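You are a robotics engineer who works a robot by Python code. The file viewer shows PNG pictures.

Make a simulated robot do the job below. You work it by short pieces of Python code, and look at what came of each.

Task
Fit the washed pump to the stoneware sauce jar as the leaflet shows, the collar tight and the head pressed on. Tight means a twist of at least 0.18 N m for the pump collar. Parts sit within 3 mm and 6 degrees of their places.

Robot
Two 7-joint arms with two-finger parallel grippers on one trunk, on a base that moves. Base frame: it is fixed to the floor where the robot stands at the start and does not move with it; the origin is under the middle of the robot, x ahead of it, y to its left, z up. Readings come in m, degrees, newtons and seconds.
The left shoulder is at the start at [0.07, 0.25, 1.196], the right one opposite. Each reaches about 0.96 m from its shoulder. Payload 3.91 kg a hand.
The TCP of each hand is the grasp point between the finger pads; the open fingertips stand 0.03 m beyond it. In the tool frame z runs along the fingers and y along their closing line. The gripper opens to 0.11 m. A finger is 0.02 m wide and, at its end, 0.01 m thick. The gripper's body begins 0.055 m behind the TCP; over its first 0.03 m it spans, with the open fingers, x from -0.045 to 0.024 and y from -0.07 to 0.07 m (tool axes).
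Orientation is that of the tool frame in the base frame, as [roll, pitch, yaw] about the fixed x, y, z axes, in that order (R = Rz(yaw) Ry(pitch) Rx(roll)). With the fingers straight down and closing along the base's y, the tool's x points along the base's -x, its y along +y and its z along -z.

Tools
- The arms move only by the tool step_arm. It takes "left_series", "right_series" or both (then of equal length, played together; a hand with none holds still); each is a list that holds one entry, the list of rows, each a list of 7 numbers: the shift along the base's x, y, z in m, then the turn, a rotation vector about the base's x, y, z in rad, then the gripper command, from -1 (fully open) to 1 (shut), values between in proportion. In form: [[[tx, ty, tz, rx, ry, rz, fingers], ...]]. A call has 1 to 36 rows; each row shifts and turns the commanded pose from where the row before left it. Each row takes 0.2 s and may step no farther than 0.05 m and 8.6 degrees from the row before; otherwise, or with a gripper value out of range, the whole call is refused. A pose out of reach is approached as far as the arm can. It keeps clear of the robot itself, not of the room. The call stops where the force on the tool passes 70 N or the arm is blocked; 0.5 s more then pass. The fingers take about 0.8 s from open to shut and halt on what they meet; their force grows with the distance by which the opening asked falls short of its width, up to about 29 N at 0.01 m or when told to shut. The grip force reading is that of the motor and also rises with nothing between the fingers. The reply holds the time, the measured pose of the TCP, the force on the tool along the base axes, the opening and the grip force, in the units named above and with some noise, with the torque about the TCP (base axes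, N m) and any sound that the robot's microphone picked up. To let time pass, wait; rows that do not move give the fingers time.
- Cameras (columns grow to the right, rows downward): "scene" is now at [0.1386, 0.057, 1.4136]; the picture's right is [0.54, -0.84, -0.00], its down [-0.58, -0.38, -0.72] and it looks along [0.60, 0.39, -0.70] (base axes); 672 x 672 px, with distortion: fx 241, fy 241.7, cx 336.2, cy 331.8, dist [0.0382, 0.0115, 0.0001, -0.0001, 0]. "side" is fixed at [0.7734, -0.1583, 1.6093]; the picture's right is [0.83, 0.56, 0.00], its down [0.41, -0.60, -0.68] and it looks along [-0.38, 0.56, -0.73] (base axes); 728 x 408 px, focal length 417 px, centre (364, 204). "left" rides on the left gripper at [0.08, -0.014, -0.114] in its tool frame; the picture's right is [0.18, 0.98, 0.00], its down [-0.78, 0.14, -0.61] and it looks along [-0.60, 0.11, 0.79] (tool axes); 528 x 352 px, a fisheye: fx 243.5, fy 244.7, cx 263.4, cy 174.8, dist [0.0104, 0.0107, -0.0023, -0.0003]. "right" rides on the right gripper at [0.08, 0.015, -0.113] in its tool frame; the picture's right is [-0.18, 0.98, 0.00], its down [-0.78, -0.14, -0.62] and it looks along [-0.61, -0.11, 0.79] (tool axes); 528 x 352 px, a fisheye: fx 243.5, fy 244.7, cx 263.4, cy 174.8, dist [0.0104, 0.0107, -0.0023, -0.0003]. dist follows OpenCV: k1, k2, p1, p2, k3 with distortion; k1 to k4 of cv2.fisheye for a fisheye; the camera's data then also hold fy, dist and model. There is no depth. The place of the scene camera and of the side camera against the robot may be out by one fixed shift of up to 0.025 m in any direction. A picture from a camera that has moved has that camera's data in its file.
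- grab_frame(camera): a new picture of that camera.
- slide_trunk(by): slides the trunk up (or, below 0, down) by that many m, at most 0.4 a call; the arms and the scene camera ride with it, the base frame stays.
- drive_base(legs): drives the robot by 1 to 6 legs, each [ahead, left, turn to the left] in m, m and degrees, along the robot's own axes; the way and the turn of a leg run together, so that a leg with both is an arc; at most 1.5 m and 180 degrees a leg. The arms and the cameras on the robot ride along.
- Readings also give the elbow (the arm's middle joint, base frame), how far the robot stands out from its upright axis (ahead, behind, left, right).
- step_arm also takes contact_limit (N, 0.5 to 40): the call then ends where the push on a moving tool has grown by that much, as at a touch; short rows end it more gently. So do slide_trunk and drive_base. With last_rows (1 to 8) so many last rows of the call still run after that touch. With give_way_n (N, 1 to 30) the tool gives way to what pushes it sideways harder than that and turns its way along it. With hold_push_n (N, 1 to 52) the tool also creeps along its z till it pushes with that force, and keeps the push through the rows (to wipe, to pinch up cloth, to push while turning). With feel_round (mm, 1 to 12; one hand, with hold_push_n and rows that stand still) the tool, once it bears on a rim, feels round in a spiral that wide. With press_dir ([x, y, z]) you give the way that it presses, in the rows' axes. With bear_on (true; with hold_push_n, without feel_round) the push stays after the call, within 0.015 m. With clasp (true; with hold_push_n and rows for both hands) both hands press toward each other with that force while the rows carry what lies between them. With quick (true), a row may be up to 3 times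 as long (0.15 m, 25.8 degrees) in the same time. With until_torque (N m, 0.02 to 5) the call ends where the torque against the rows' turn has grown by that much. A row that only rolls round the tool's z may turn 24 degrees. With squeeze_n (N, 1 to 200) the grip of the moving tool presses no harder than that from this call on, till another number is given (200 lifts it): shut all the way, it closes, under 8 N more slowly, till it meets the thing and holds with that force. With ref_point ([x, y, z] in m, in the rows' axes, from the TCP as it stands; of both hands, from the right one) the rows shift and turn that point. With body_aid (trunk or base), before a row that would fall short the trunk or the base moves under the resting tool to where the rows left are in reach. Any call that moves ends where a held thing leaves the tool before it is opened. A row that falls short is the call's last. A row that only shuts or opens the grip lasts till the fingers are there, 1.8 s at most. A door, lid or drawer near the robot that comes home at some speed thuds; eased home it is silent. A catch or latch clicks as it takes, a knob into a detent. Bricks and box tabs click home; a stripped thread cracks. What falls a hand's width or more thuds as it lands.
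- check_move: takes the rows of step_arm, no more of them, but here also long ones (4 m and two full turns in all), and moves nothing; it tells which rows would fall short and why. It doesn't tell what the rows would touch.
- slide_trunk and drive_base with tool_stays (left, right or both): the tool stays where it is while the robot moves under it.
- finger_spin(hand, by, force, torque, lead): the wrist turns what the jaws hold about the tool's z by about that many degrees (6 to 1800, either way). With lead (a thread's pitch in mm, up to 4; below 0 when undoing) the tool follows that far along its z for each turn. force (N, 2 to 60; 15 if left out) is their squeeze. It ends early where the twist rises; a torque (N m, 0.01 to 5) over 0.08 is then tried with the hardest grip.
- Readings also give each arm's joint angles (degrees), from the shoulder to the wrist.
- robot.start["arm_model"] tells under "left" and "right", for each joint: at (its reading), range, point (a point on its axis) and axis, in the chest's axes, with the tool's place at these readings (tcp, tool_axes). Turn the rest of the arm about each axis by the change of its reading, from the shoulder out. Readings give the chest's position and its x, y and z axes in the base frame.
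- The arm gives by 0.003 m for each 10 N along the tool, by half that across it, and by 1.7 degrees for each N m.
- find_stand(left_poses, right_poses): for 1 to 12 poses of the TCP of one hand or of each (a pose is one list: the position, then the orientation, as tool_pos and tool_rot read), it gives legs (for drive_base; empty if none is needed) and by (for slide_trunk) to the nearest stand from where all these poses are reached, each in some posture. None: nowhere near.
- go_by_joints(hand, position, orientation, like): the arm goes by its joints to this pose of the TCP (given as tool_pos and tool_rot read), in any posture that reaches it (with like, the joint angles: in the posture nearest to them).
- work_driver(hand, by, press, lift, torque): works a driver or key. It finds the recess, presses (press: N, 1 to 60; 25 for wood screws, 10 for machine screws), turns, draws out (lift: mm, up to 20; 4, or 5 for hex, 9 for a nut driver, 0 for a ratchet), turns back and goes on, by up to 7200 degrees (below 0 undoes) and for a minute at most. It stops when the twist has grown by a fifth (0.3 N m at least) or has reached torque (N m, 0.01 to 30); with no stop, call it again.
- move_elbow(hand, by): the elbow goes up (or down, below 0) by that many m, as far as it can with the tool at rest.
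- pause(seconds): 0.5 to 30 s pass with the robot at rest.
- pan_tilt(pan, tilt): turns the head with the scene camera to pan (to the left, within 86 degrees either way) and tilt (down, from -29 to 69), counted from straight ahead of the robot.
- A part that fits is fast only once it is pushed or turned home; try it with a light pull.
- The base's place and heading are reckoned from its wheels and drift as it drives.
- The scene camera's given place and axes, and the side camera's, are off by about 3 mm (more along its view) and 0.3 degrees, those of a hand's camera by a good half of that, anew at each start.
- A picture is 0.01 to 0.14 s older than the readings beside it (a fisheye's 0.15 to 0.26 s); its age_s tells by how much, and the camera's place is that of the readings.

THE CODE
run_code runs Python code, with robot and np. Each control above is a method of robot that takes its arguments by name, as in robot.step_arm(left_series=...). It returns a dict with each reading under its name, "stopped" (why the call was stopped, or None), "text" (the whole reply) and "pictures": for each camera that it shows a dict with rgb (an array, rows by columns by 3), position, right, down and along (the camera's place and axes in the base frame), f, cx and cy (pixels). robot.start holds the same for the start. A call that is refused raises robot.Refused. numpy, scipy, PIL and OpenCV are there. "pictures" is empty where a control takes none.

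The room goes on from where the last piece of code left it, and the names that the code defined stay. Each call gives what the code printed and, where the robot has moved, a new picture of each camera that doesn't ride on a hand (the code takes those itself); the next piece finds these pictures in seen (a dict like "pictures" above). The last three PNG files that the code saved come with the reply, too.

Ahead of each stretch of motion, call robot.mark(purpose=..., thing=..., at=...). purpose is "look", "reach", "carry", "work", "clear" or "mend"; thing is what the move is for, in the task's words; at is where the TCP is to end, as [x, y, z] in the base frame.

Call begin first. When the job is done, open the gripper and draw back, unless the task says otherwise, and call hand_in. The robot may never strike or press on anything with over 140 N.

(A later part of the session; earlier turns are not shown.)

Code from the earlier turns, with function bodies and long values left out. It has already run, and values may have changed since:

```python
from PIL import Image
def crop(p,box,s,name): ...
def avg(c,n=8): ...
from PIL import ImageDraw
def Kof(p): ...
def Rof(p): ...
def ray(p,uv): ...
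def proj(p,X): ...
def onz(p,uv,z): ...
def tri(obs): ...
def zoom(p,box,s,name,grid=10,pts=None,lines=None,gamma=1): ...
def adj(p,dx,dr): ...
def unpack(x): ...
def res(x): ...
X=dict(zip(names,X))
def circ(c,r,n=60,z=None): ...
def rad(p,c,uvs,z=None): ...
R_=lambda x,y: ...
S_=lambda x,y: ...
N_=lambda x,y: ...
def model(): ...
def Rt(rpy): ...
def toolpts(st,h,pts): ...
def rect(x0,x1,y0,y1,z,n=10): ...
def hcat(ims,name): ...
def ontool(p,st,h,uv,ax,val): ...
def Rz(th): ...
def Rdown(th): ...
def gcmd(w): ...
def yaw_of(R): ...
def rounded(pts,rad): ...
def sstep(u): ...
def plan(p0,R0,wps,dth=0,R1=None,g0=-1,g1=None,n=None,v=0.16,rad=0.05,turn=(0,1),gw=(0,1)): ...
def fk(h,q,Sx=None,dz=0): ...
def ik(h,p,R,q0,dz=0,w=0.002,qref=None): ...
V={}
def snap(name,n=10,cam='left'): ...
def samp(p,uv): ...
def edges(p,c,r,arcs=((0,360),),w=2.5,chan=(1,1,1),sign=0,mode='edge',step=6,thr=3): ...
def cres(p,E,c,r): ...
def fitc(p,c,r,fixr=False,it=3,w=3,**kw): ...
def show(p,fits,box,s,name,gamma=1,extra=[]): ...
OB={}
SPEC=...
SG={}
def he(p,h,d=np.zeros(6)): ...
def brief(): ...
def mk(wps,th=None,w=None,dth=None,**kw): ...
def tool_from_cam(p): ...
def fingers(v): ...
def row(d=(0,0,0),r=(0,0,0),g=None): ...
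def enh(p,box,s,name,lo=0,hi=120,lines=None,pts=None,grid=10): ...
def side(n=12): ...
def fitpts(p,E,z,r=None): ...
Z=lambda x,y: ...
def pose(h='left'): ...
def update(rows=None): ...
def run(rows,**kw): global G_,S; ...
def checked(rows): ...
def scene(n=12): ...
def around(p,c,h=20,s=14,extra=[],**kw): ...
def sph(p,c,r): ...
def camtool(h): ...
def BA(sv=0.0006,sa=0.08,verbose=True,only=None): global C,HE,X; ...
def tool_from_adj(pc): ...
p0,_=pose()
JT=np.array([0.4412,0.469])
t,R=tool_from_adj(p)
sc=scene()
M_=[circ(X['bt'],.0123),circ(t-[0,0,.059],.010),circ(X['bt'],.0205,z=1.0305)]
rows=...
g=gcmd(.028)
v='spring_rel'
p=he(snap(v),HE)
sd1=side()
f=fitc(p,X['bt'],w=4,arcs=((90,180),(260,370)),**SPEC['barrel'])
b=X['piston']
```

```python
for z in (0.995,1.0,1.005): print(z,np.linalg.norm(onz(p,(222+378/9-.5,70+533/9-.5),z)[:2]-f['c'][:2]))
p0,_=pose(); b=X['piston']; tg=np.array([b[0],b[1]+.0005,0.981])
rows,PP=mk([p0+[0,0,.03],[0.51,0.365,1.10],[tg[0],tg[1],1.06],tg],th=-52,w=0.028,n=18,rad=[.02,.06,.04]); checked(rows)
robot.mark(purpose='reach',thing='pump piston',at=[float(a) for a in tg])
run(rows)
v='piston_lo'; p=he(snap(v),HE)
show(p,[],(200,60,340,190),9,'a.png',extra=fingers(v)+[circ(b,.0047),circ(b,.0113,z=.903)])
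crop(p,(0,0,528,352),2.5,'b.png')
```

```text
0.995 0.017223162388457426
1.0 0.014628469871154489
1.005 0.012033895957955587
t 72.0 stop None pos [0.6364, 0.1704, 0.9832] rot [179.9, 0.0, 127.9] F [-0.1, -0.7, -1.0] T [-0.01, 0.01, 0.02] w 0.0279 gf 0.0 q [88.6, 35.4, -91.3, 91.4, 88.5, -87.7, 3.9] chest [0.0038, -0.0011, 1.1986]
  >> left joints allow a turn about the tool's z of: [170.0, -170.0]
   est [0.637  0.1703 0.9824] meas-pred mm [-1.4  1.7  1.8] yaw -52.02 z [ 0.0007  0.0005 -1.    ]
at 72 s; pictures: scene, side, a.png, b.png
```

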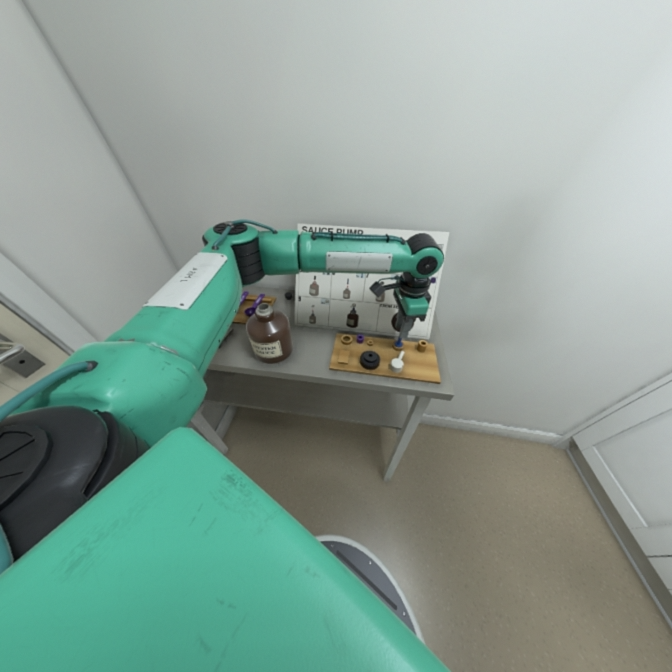

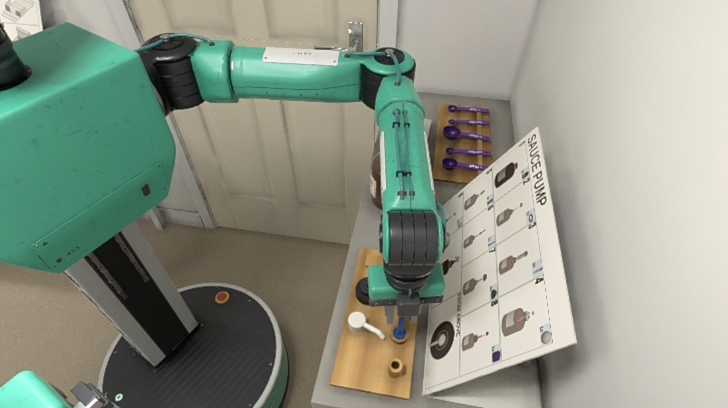

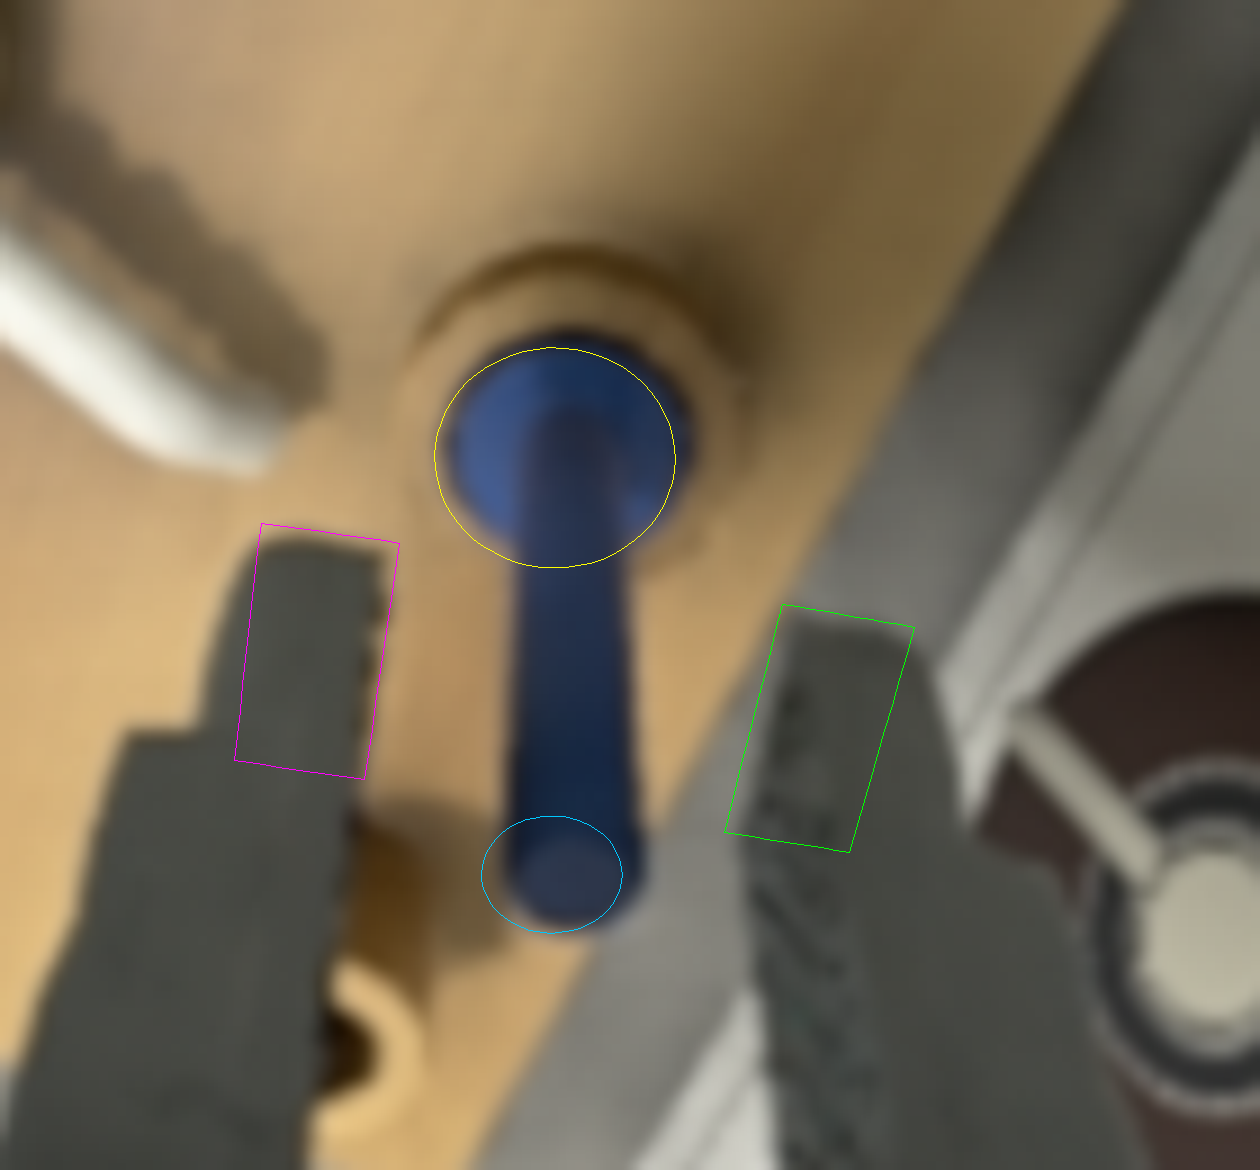

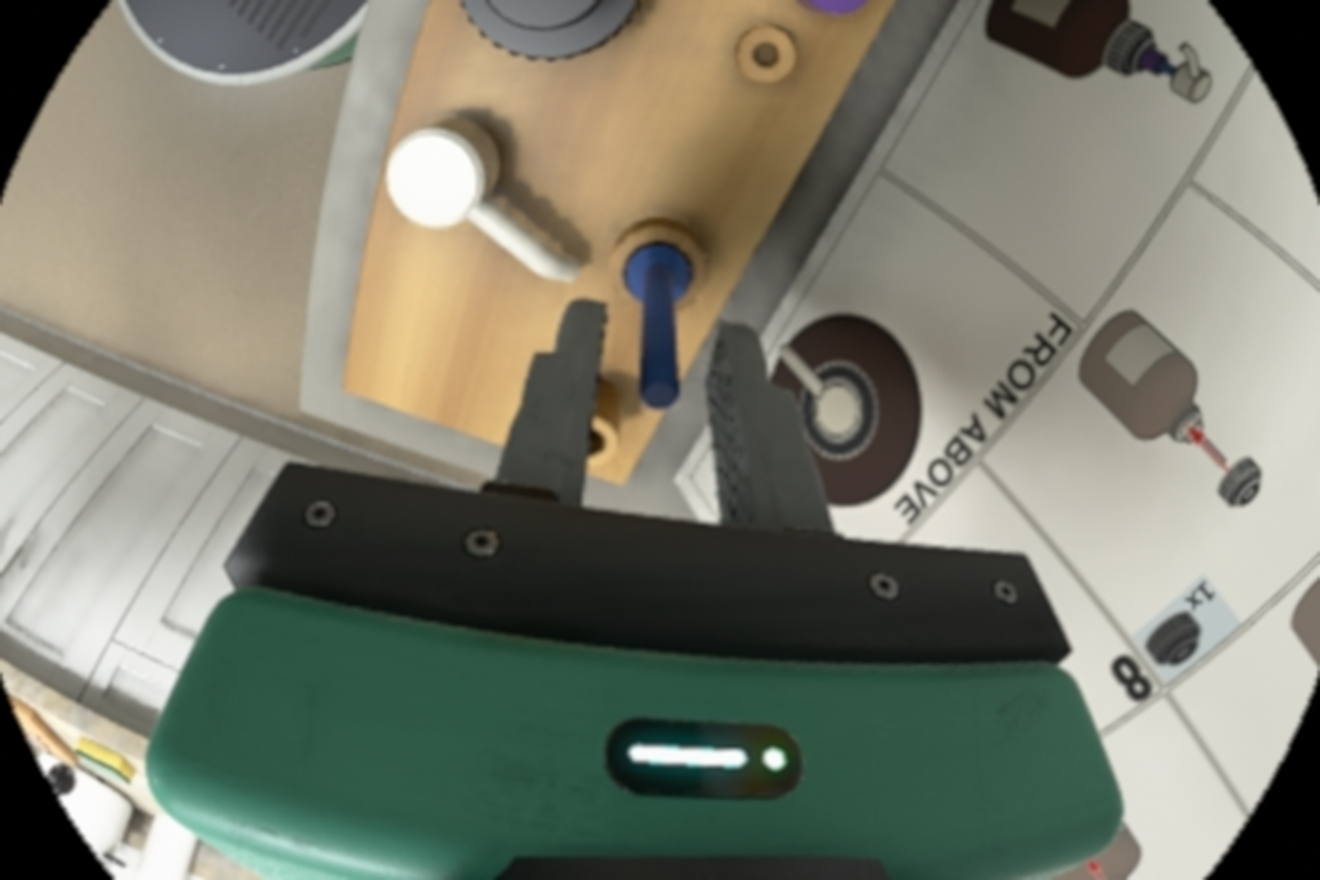

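```python
fd=fitc(p,onz(p,(262.9,109.5),.902),r=.0113,w=3,chan=(1,0,-1),sign=1,arcs=((-15,90),(170,270))); print(fd['c'],fd['r'],fd['uv'])
OB[(v,'piston')]=np.array([263.3,157.3]); SG[(v,'piston')]=.4
fh=fitc(p,X['head'],r=.016,w=4,sign=-1,chan=(0,0,1),arcs=((110,170),(230,350))); print(fh['c'],fh['r'],fh['rms']); OB[(v,'head')]=fh['uv']
OB[(v,'FR')]=np.array([344/2.5-.5,388/2.5-.5]); SG[(v,'FR')]=.8
BA(sv=0.0008,only=[v,'piston','bt','head'])
t,R=tool_from_adj(C[v]); d=onz(C[v],OB[(v,'piston')],X['piston'][2])-t; d2=onz(C[v],fd['uv'],.902)-t; print(t,d*1e3,d2*1e3,R[:,2])
assert np.abs(d[:2]).max()<.004
run([row((d[0]/2,d[1]/2,-.001),g=gcmd(.022)),row((d[0]/2,d[1]/2,-.001),g=gcmd(.016)),row(g=1)],squeeze_n=15)
v='piston_held'; p=he(snap(v),HE)
show(p,[],(200,60,340,190),9,'a.png')
```

```text
[0.6386 0.1699 0.902 ] 0.011312880342029201 [262.7619 109.6939]
[0.5628 0.1452 0.9128] 0.016031477901159552 0.10637603862996224
cost 33.1 HE mm [-0.172   0.8578  2.4968] deg [-0.2167  0.0795  0.2031] sd [0.3352 0.8634 0.9391] [0.106  0.0859 0.0875]
   piston_lo [-0.26 -1.37 -0.4 ] [-0.04 -0.    0.01] {'piston': [-0.2, -0.2], 'head': [0.0, 0.1], 'FR': [0.1, 0.3]}
bt [0.4419 0.4684 1.0406] [0.7 0.6 1.4]
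head [0.5629 0.1433 0.9126] [0.6 0.5 1.3]
piston [0.6383 0.1684 0.9738] [0.7 0.5 1.3]
[0.6366 0.1697 0.9821] [ 1.9484 -1.3371 -8.2793] [  1.9072  -1.4883 -80.0762] [ 0.0015  0.0002 -1.    ]
t 73.3 stop None pos [0.6386, 0.1669, 0.9805] rot [180.0, -0.3, 127.9] F [1.2, -1.1, -0.6] T [0.02, 0.0, 0.0] w 0.0088 gf 18.7 q [88.4, 34.8, -91.3, 90.4, 88.5, -87.8, 3.6] chest [0.0038, -0.0012, 1.1986]
  >> left joints allow a turn about the tool's z of: [170.0, -170.0]
   est [0.639  0.1667 0.9804] meas-pred mm [ 0.1 -2.3  0.2] yaw -52.05 z [-0.0012  0.0016 -1.    ]
at 73 s; pictures: scene, side, a.png
```

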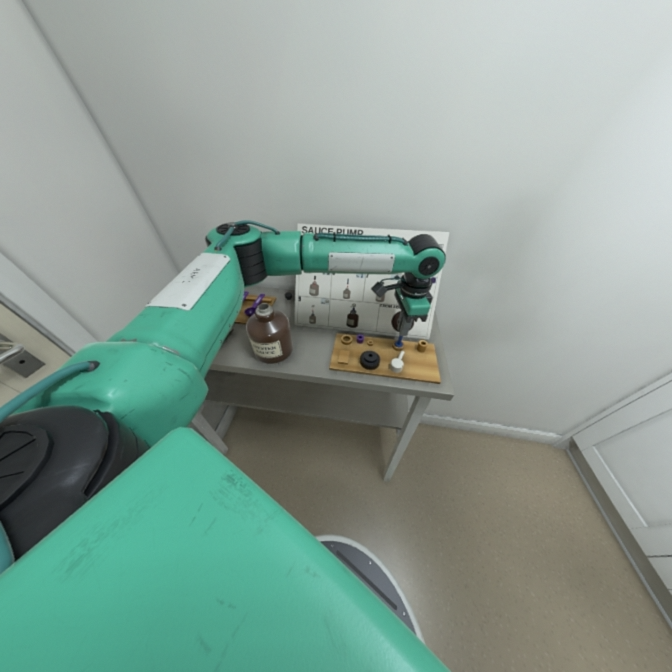

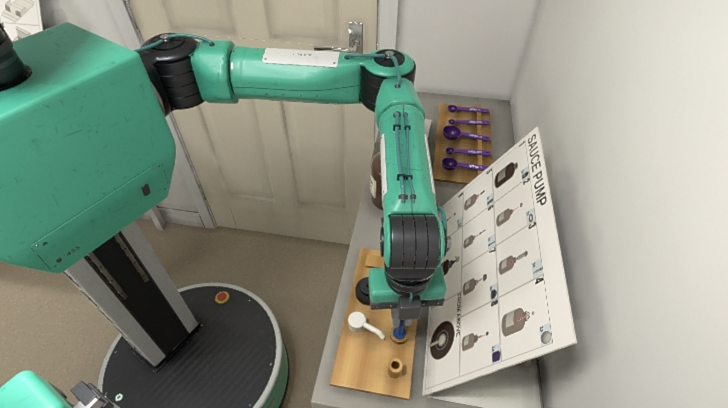

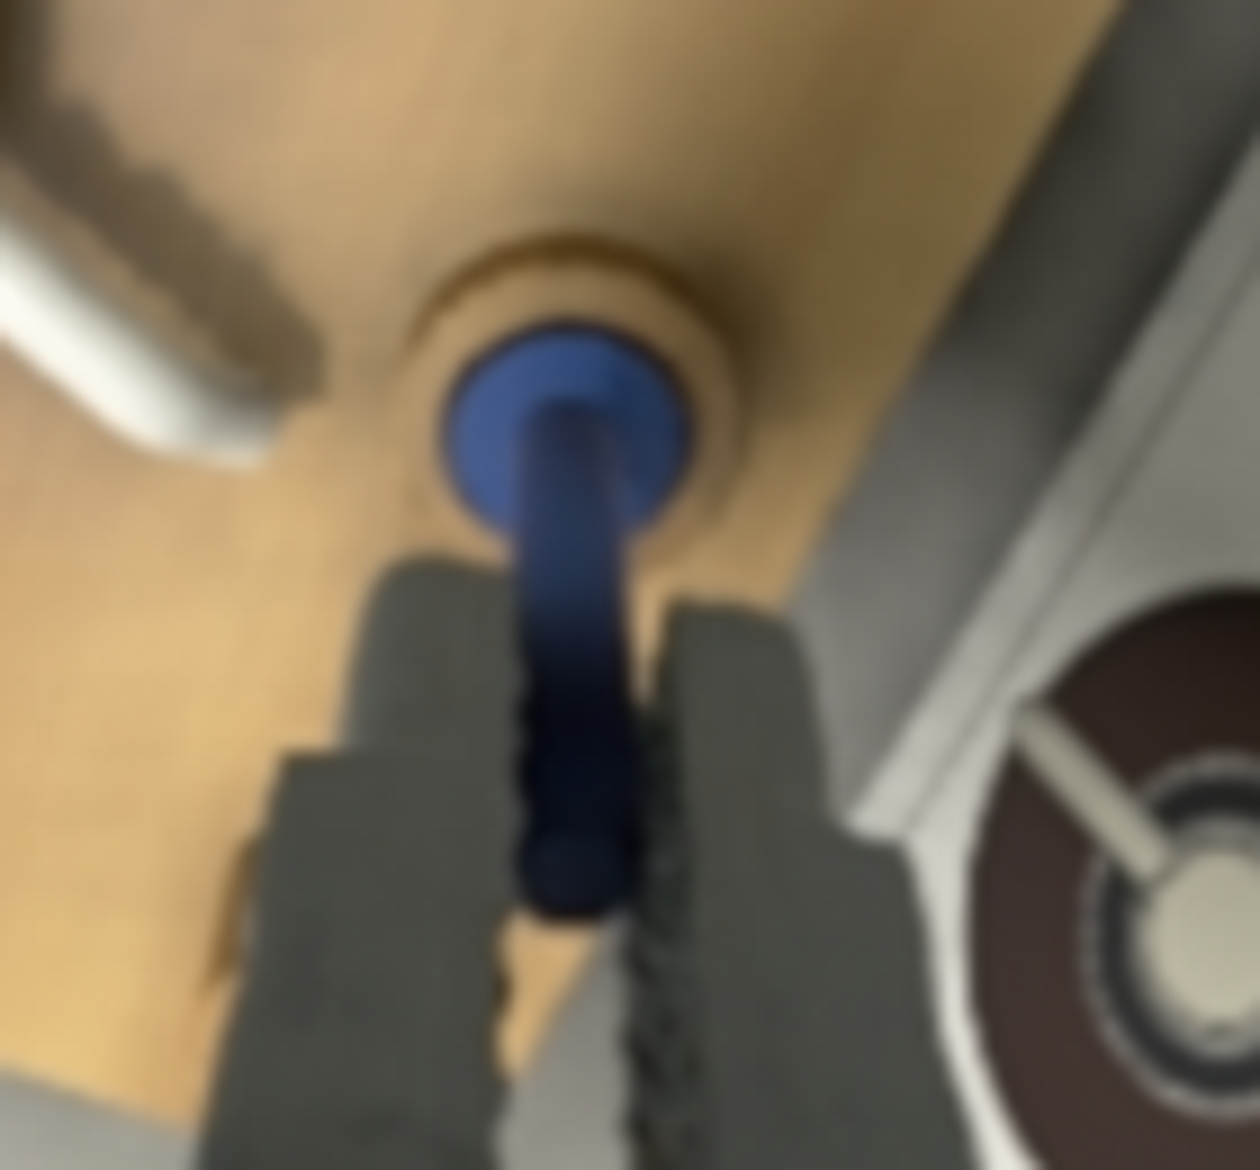

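```python
p0,_=pose(); JT=np.array([0.4413,0.4686])
rows,PP=mk([p0+[0,0,.09],[0.505,0.375,1.17],[*JT,1.17],[*JT,1.138]],th=-52,n=20,rad=[.06,.05,.022]); checked(rows)
robot.mark(purpose='carry',thing='pump piston into the barrel',at=[*map(float,JT),1.098])
run(rows)
v='piston_jar'; p=he(snap(v),HE); sd1=side(); t,R=tool_from_adj(p); sc=scene()
M_=[circ(X['bt'],.0123),circ(t-[0,0,.078],.0113),circ(X['bt'],.0205,z=1.0305)]
hcat([show(p,[],(227,65,297,150),11,None,extra=M_,gamma=.8),show(sd1,[],(380,115,414,170),16,None),show(sc,[],(250,282,279,327),19,None)],'a.png')
```

```text
t 78.3 stop None pos [0.4433, 0.4704, 1.1368] rot [180.0, 0.1, 128.0] F [0.2, 0.2, -0.9] T [0.01, 0.04, 0.02] w 0.0085 gf 17.7 q [100.5, 83.5, -80.4, 115.1, 99.7, -107.3, -18.9] chest [0.0041, 0.0008, 1.1996]
  >> left joints allow a turn about the tool's z of: [150.0, -190.0]
   est [0.4427 0.4699 1.1372] meas-pred mm [ 1.8  1.7 -1.1] yaw -52.0 z [ 0.0004 -0.0005 -1.    ]
at 78 s; pictures: scene, side, a.png
```

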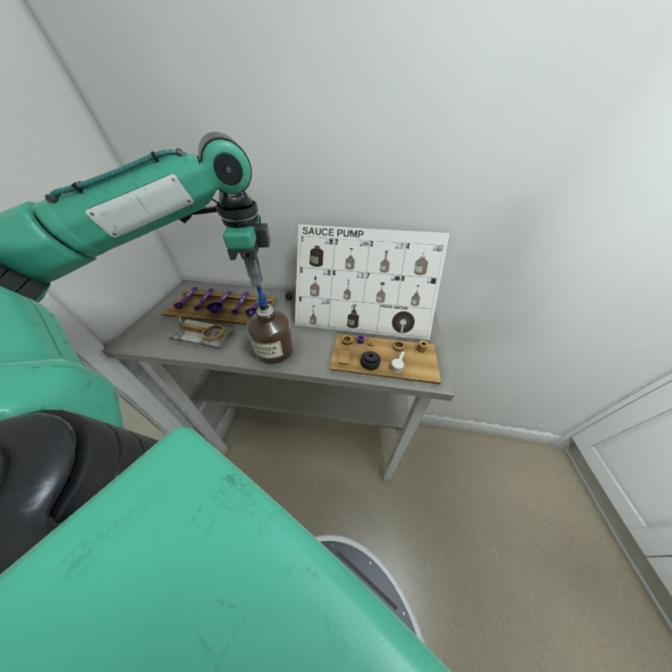

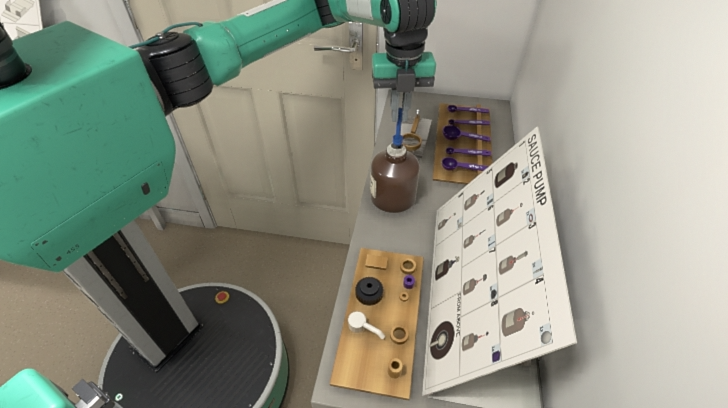

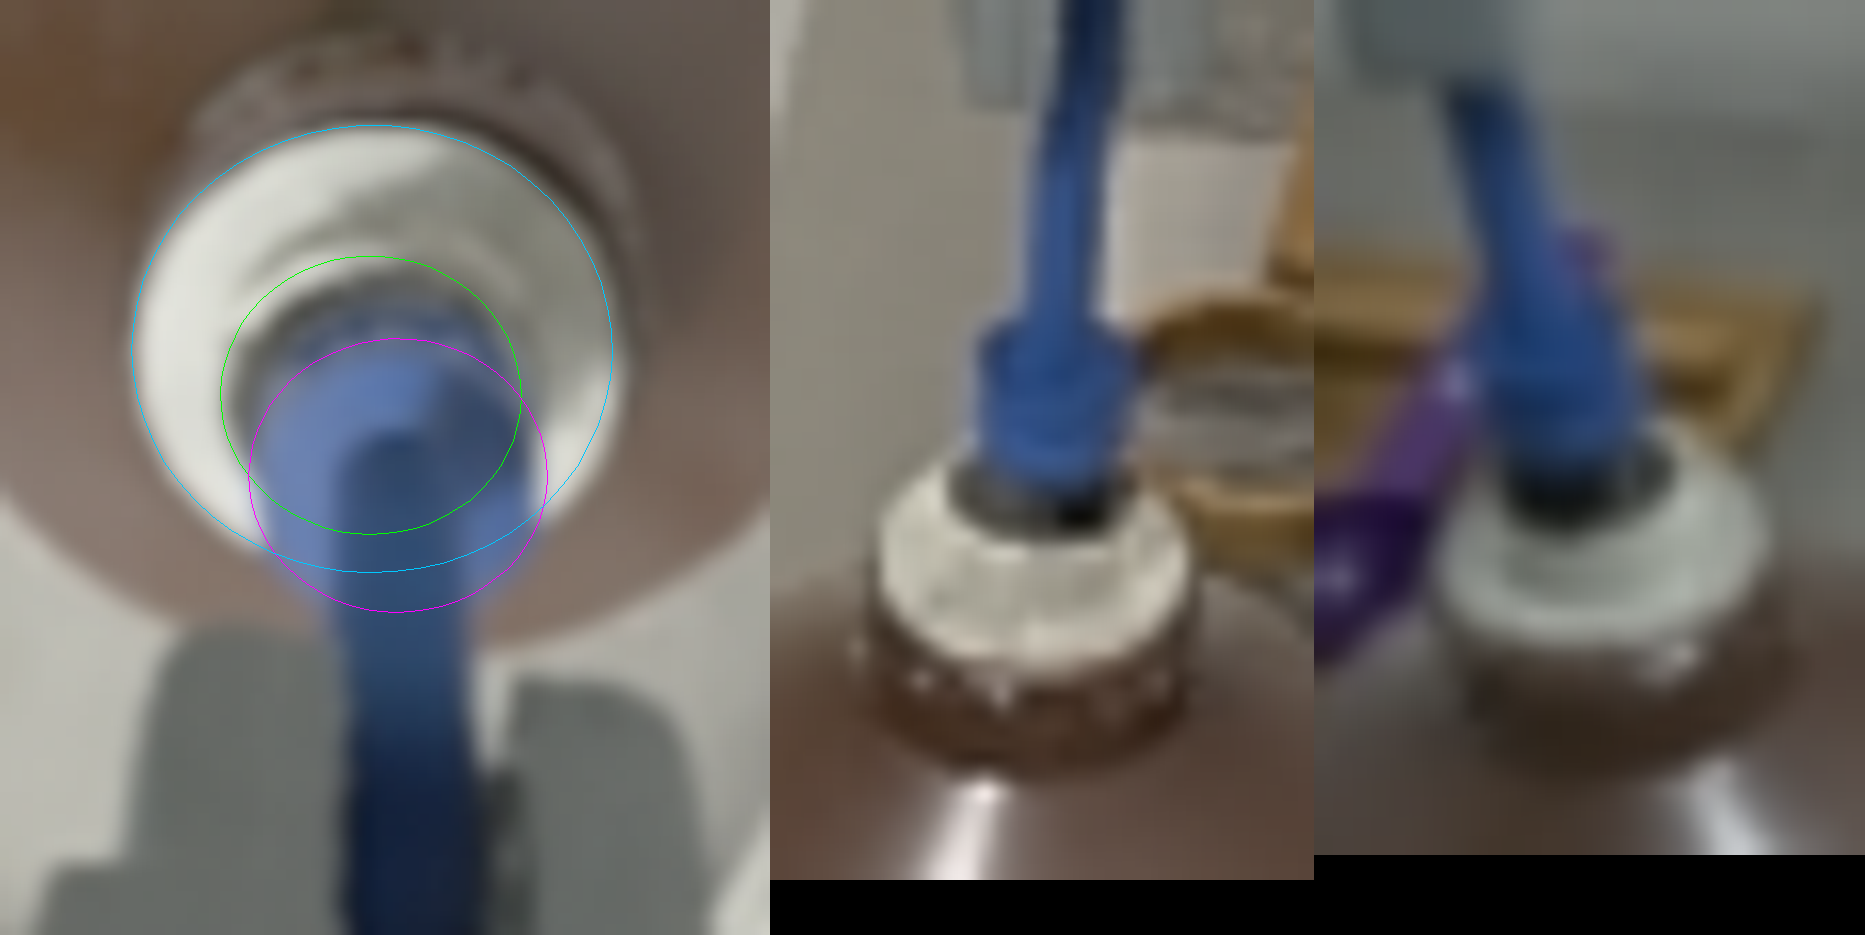

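```python
fm=fitc(p,X['bt']+[.001,-.001,0],r=.0123,fixr=True,w=2,sign=1,chan=(1,1,0),arcs=((70,225),),thr=1); print('mouth',fm['c'],fm['rms'])
ff=fitc(p,np.r_[X['bt'][:2],1.0305],r=.0205,w=2.5,sign=-1,arcs=((0,265),)); print('flange',ff['c'],ff['r'],ff['rms'])
q=he(V['spring_rel'],HE)
f1=fitc(q,X['bt'],w=3,arcs=((90,180),(260,370)),**SPEC['barrel']); f2=fitc(q,np.r_[X['bt'][:2],1.0305],r=.0205,w=2.5,sign=-1,arcs=((60,200),(260,290),(335,365))); print('ref',f1['c'],f2['c'],f2['r'])
fd=fitc(p,t-[0,0,.078],r=.0113,w=2,chan=(1,0,-1),sign=1,arcs=((-10,40),(225,285))); print('disc',fd['c'],fd['r'],fd['rms'])
fb=fitc(p,t-[0,0,.091],r=fd['r'],fixr=True,w=2.5,chan=(1,0,-1),sign=1,arcs=((60,215),),thr=1); print('disc bottom',fb['c'],fb['r'],fb['rms'])
print(t)
show(p,[fm,ff,fd,fb],(227,65,297,135),15,'a.png')
```

```text
mouth [0.4431 0.4679 1.0406] 0.4809389889042515
flange [0.4428 0.4685 1.0305] 0.020824202691750258 0.21168055175663178
ref [0.4419 0.4684 1.0406] [0.4413 0.4689 1.0305] 0.02124468931896315
disc [0.4442 0.4692 1.059 ] 0.010681037369379804 0.09667069586503423
disc bottom [0.4437 0.4697 1.046 ] 0.010681037369379804 0.21637148048743549
[0.443  0.4703 1.137 ]
at 78 s; pictures: a.png
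```

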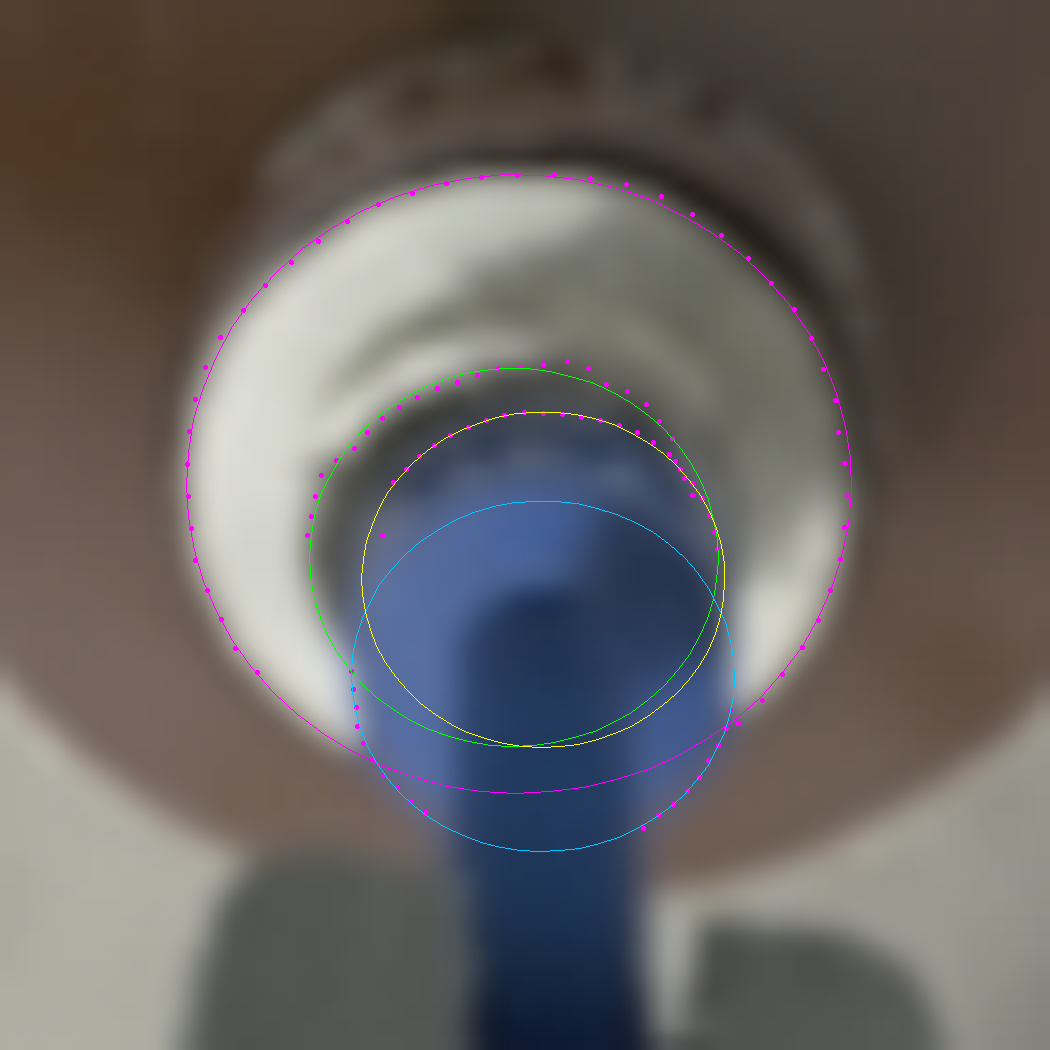

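```python
rows=[row((-.0003,-.0014,-.001)),row((0,0,-.002)),row((0,0,-.003)),row((0,0,-.003))]+[row((0,0,-.005)) for _ in range(5)]+[row((0,0,-.003)),row((0,0,-.002))]
run(rows,contact_limit=3)
v='piston_in'; p=he(snap(v),HE); sd1=side(); sc=scene()
hcat([show(p,[],(227,75,297,170),10,None,gamma=.8),show(sd1,[],(380,115,414,170),16,None),show(sc,[],(250,282,279,327),19,None)],'a.png')
```

```text
t 81.3 stop stopped in row 11 (left hand): the force on the tool changed by as much as was asked; the commanded pose now lies on the row's line, as far along as the tool got pos [0.4411, 0.4691, 1.0985] rot [180.0, 0.0, 128.0] F [-0.4, 0.3, 0.3] T [0.03, -0.02, -0.04] w 0.0085 gf 18.4 q [96.4, 85.2, -82.1, 117.1, 97.0, -102.3, -19.4] chest [0.0041, 0.0008, 1.1995]
  >> left joints allow a turn about the tool's z of: [150.0, -190.0]
  >> stopped in row 11 (left hand): the force on the tool changed by as much as was asked; the commanded pose now lies on the row's line, as far along as the tool got
   est [0.4417 0.4689 1.0989] meas-pred mm [-1.5  0.7  0.7] yaw -52.03 z [ 0.0004 -0.0004 -1.    ]
at 81 s; pictures: scene, side, a.png
```

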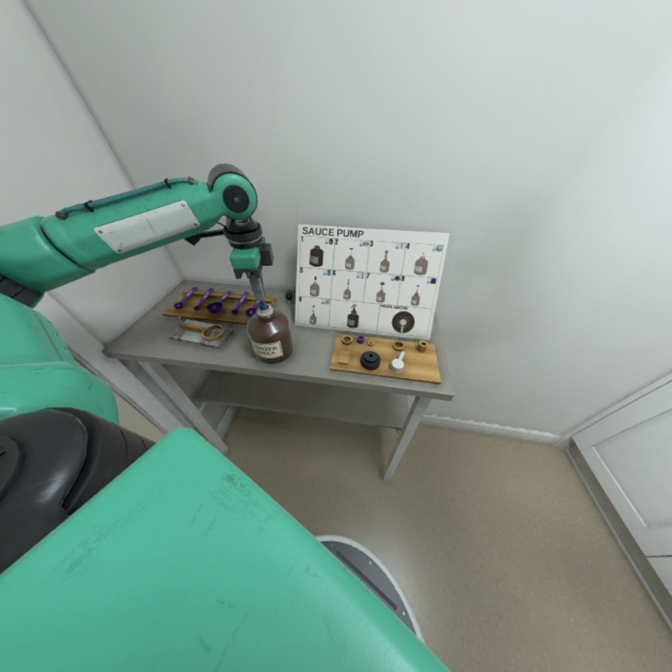

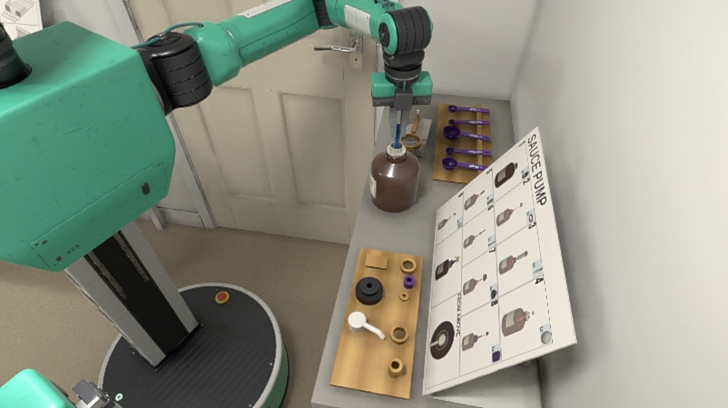

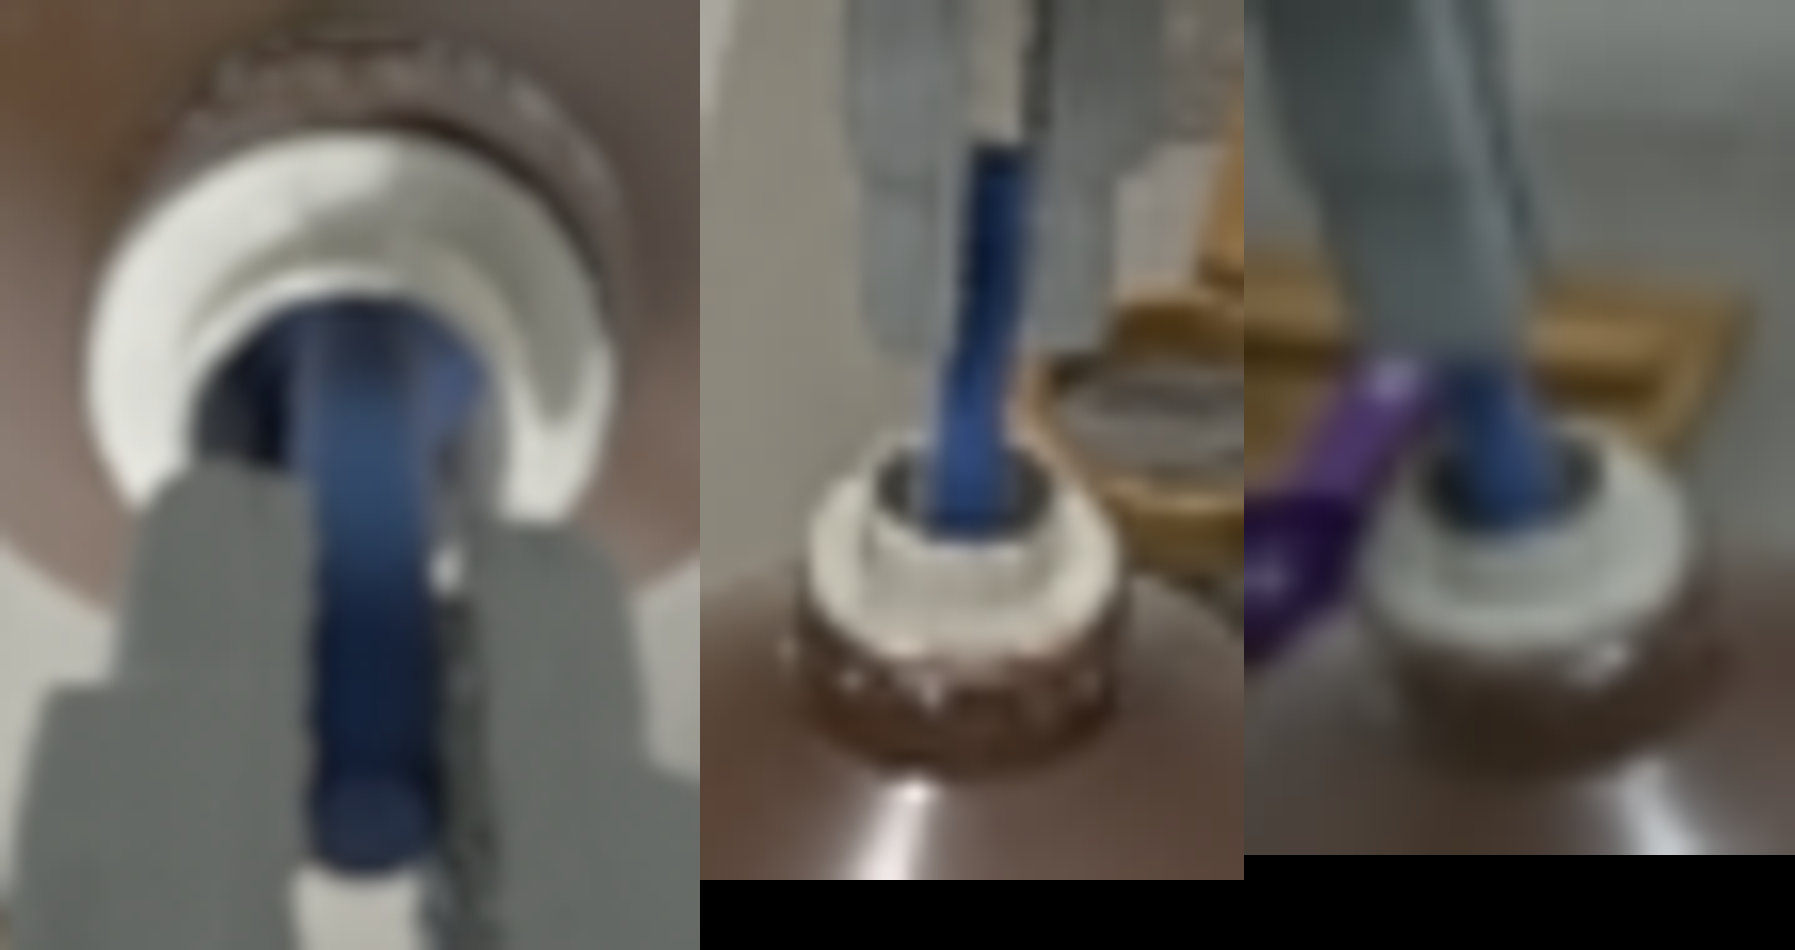

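```python
g=gcmd(.034)
robot.mark(purpose='clear',thing='pump piston',at=[0.4415,0.469,1.14])
run([row(g=gcmd(.014)),row(g=gcmd(.024)),row(g=g)])
v='piston_rel'; p=he(snap(v),HE); sd1=side(); sc=scene()
hcat([show(p,[],(227,75,297,170),10,None,gamma=.8),show(sd1,[],(380,115,414,170),16,None),show(sc,[],(250,282,279,327),19,None)],'a.png')
b=X['collar']
hcat([around(C[v],b-[0,0,.012],52,7,[circ(b,.018),circ(b,.018,z=.9085),circ(b,.0265,z=.9085),circ(b,.0265,z=.8893)]) for v in ['ring_lo','ball_lo']],'b.png')
```

```text
t 82.0 stop None pos [0.4414, 0.4695, 1.0982] rot [-179.9, 0.0, 128.0] F [-0.4, -1.0, -0.4] T [-0.02, -0.03, -0.02] w 0.0338 gf 0.0 q [96.4, 85.2, -82.1, 117.0, 97.0, -102.3, -19.5] chest [0.0041, 0.0008, 1.1995]
  >> left joints allow a turn about the tool's z of: [150.0, -190.0]
   est [0.4415 0.4692 1.0987] meas-pred mm [-0.5  0.9 -0.6] yaw -52.03 z [-0.0006 -0.0007 -1.    ]
at 82 s; pictures: scene, side, a.png, b.png
```

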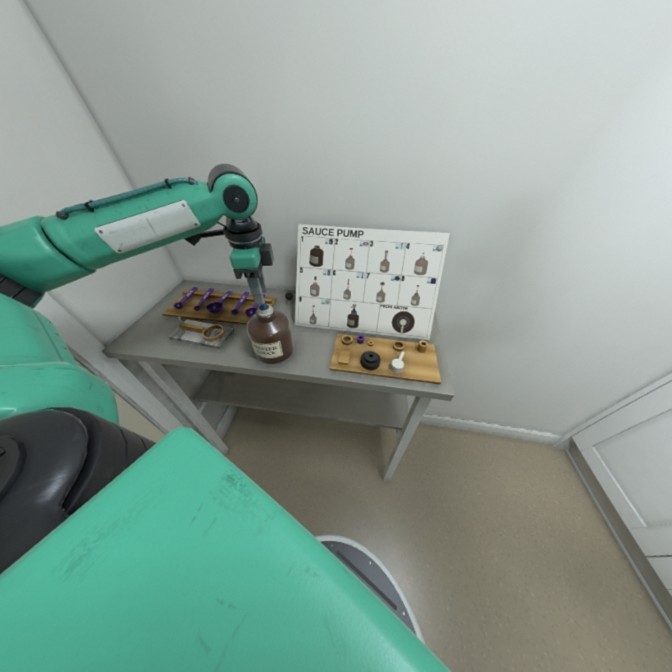

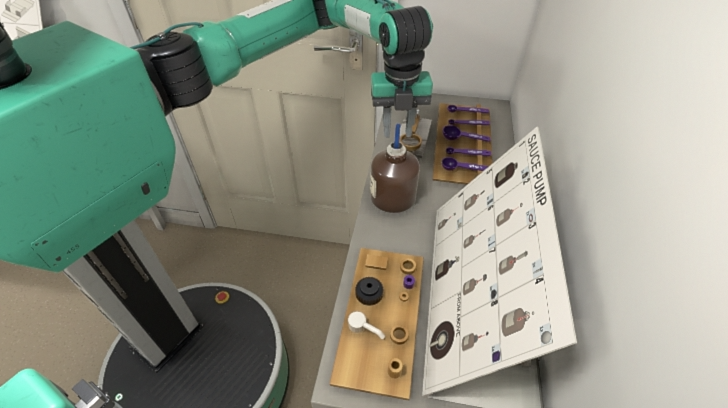

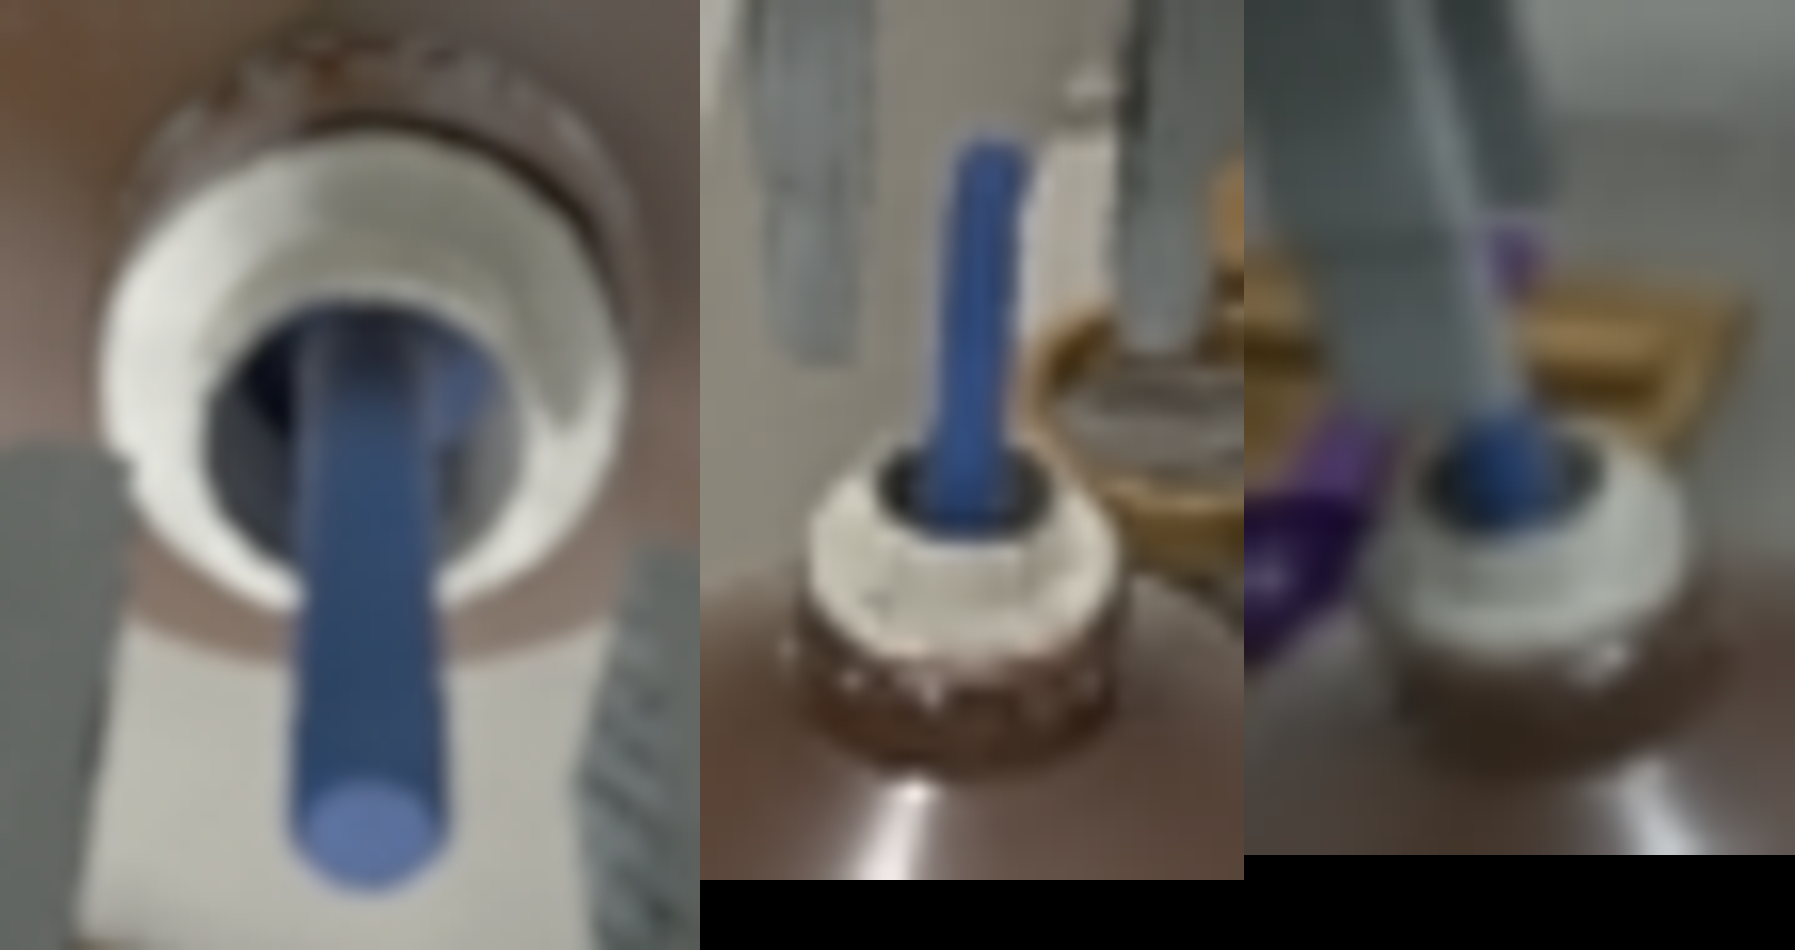

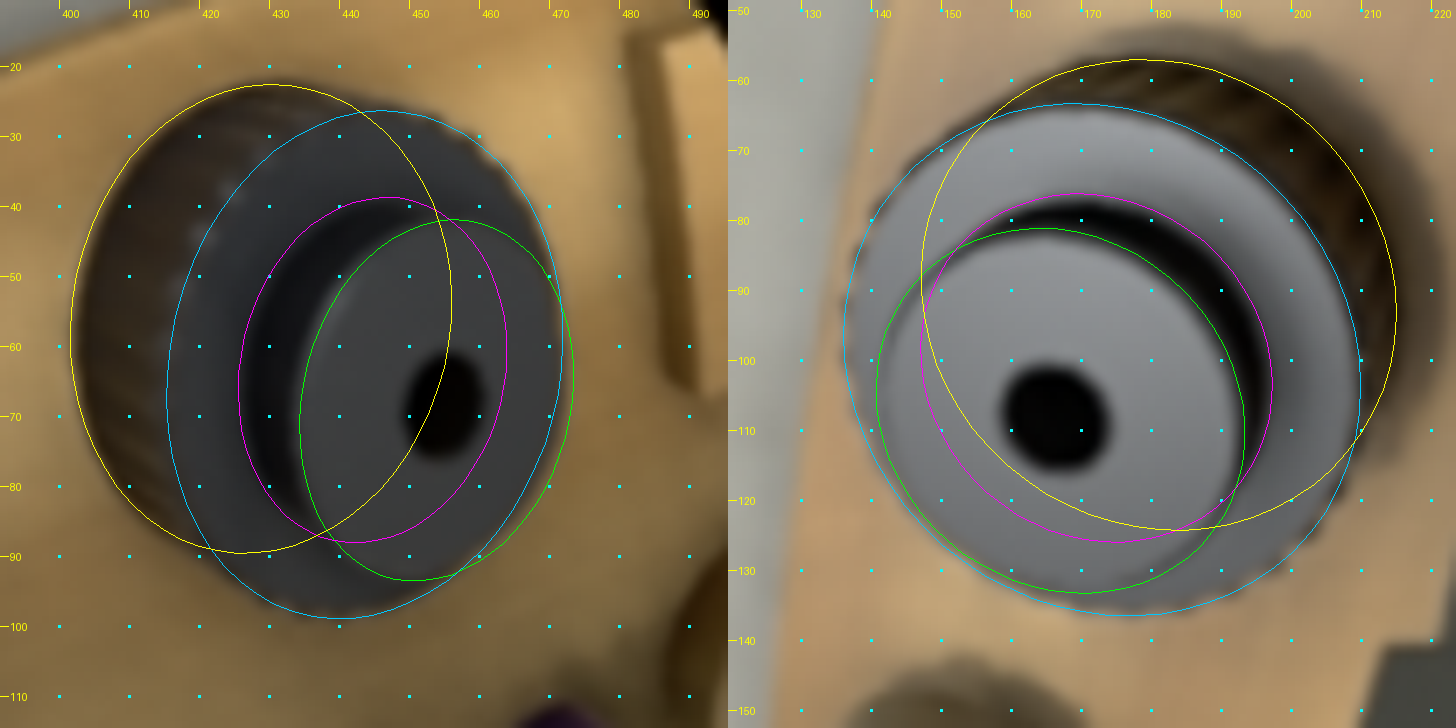

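```python
v='piston_rel'; p=he(V[v],HE)
fs=fitc(p,onz(p,(263.4,157.9),1.0925),r=.0041,w=1.5,sign=0,chan=(0,0,1),arcs=((80,180),(270,350)),thr=1); print('stem',fs['c'],fs['r'],fs['uv'])
fm=fitc(p,X['bt'],w=2.5,arcs=((-15,10),(70,270)),**SPEC['barrel']); print('mouth',fm['c'],fm['r']); OB[(v,'bt')]=fm['uv']
X['stem']=fs['c']; OB[(v,'stem')]=fs['uv']; OB[('side0','stem')]=np.array([380+(992-700)/16-.5,115+158/16-.5]); SG[('side0','stem')]=.4
def jarfit(p,th,z=.982,r=.054):
    a=th+180
    arcs=((a+55,a+125),(a-125,a-55))
    return fitc(p,np.r_[X['jar'][:2],z],r=r,w=4,sign=-1,chan=(1,-1,0),arcs=arcs,thr=.3,step=3)
ims=[]
for v,th in [('ring_jar',-16),('barrel_jar',-16),('barrel_in',-16),('spring_jar',-52),('piston_jar',-52),('piston_rel',-52)]:
    q=he(V[v],HE); fj=jarfit(q,th); print(v,fj['c'],round(fj['r'],4),round(fj['rms'],2),q['position'][2])
    if v in('barrel_jar','piston_jar','piston_rel'): ims.append(show(q,[fj],(200,25,325,150),5,None))
hcat(ims,'a.png')
def oncyl(p,uv,c,r):
    d=ray(p,uv); o=p['position']-np.r_[c[:2],0]; a=d[:2]@d[:2]; b=o[:2]@d[:2]; cc=o[:2]@o[:2]-r*r
    s=(-b-np.sqrt(max(b*b-a*cc,0)))/a; q=o+s*d; return np.degrees(np.arctan2(q[1],q[0]))%360,q[2]
def unwrap(p,c,r=.0535,a0=100,a1=310):
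    A,Zz=np.meshgrid(np.radians(np.arange(a0,a1,1/6)),np.arange(.985,.88,-.0003))
    P3=np.stack([c[0]+r*np.cos(A),c[1]+r*np.sin(A),Zz],-1)
    im=samp(p,proj(p,P3.reshape(-1,3)).reshape(*A.shape,2))
    vis=((p['position']-P3)[...,0]*np.cos(A)+(p['position']-P3)[...,1]*np.sin(A))>0
    im=Image.fromarray((im*vis[...,None]).clip(0,255).astype(np.uint8)); d=ImageDraw.Draw(im)
    for a in range(a0,a1,10): d.line([(a-a0)*6,0,(a-a0)*6,25],fill=(255,255,0)); d.text(((a-a0)*6+2,5),str(a),fill=(255,255,0))
    return im
def vcat(ims,name):
    im=Image.new('RGB',(max(i.width for i in ims),sum(i.height for i in ims))); y=0
    for i in ims: im.paste(i,(0,y)); y+=i.height
    im.save(name)
vcat([unwrap(C[v],X['jar']) for v in ['start','scene0','side0','barrel_jar']],'b.png')
```

```text
stem [0.4422 0.4693 1.0925] 0.0038374524966856174 [263.3697 158.333 ]
mouth [0.4416 0.4694 1.0406] 0.012334667762323002
ring_jar [0.4436 0.4685 0.982 ] 0.0545 0.41 1.177856612888802
barrel_jar [0.4415 0.4683 0.982 ] 0.0535 0.35 1.2531577870693438
barrel_in [0.4408 0.4699 0.982 ] 0.0538 0.29 1.2293499682491928
spring_jar [0.4424 0.4687 0.982 ] 0.0531 0.36 1.2167615276501544
piston_jar [0.4426 0.4696 0.982 ] 0.0534 0.29 1.2487624368310075
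piston_rel [0.4416 0.4703 0.982 ] 0.0538 0.35 1.2102591074995586
at 82 s; pictures: a.png, b.png
```

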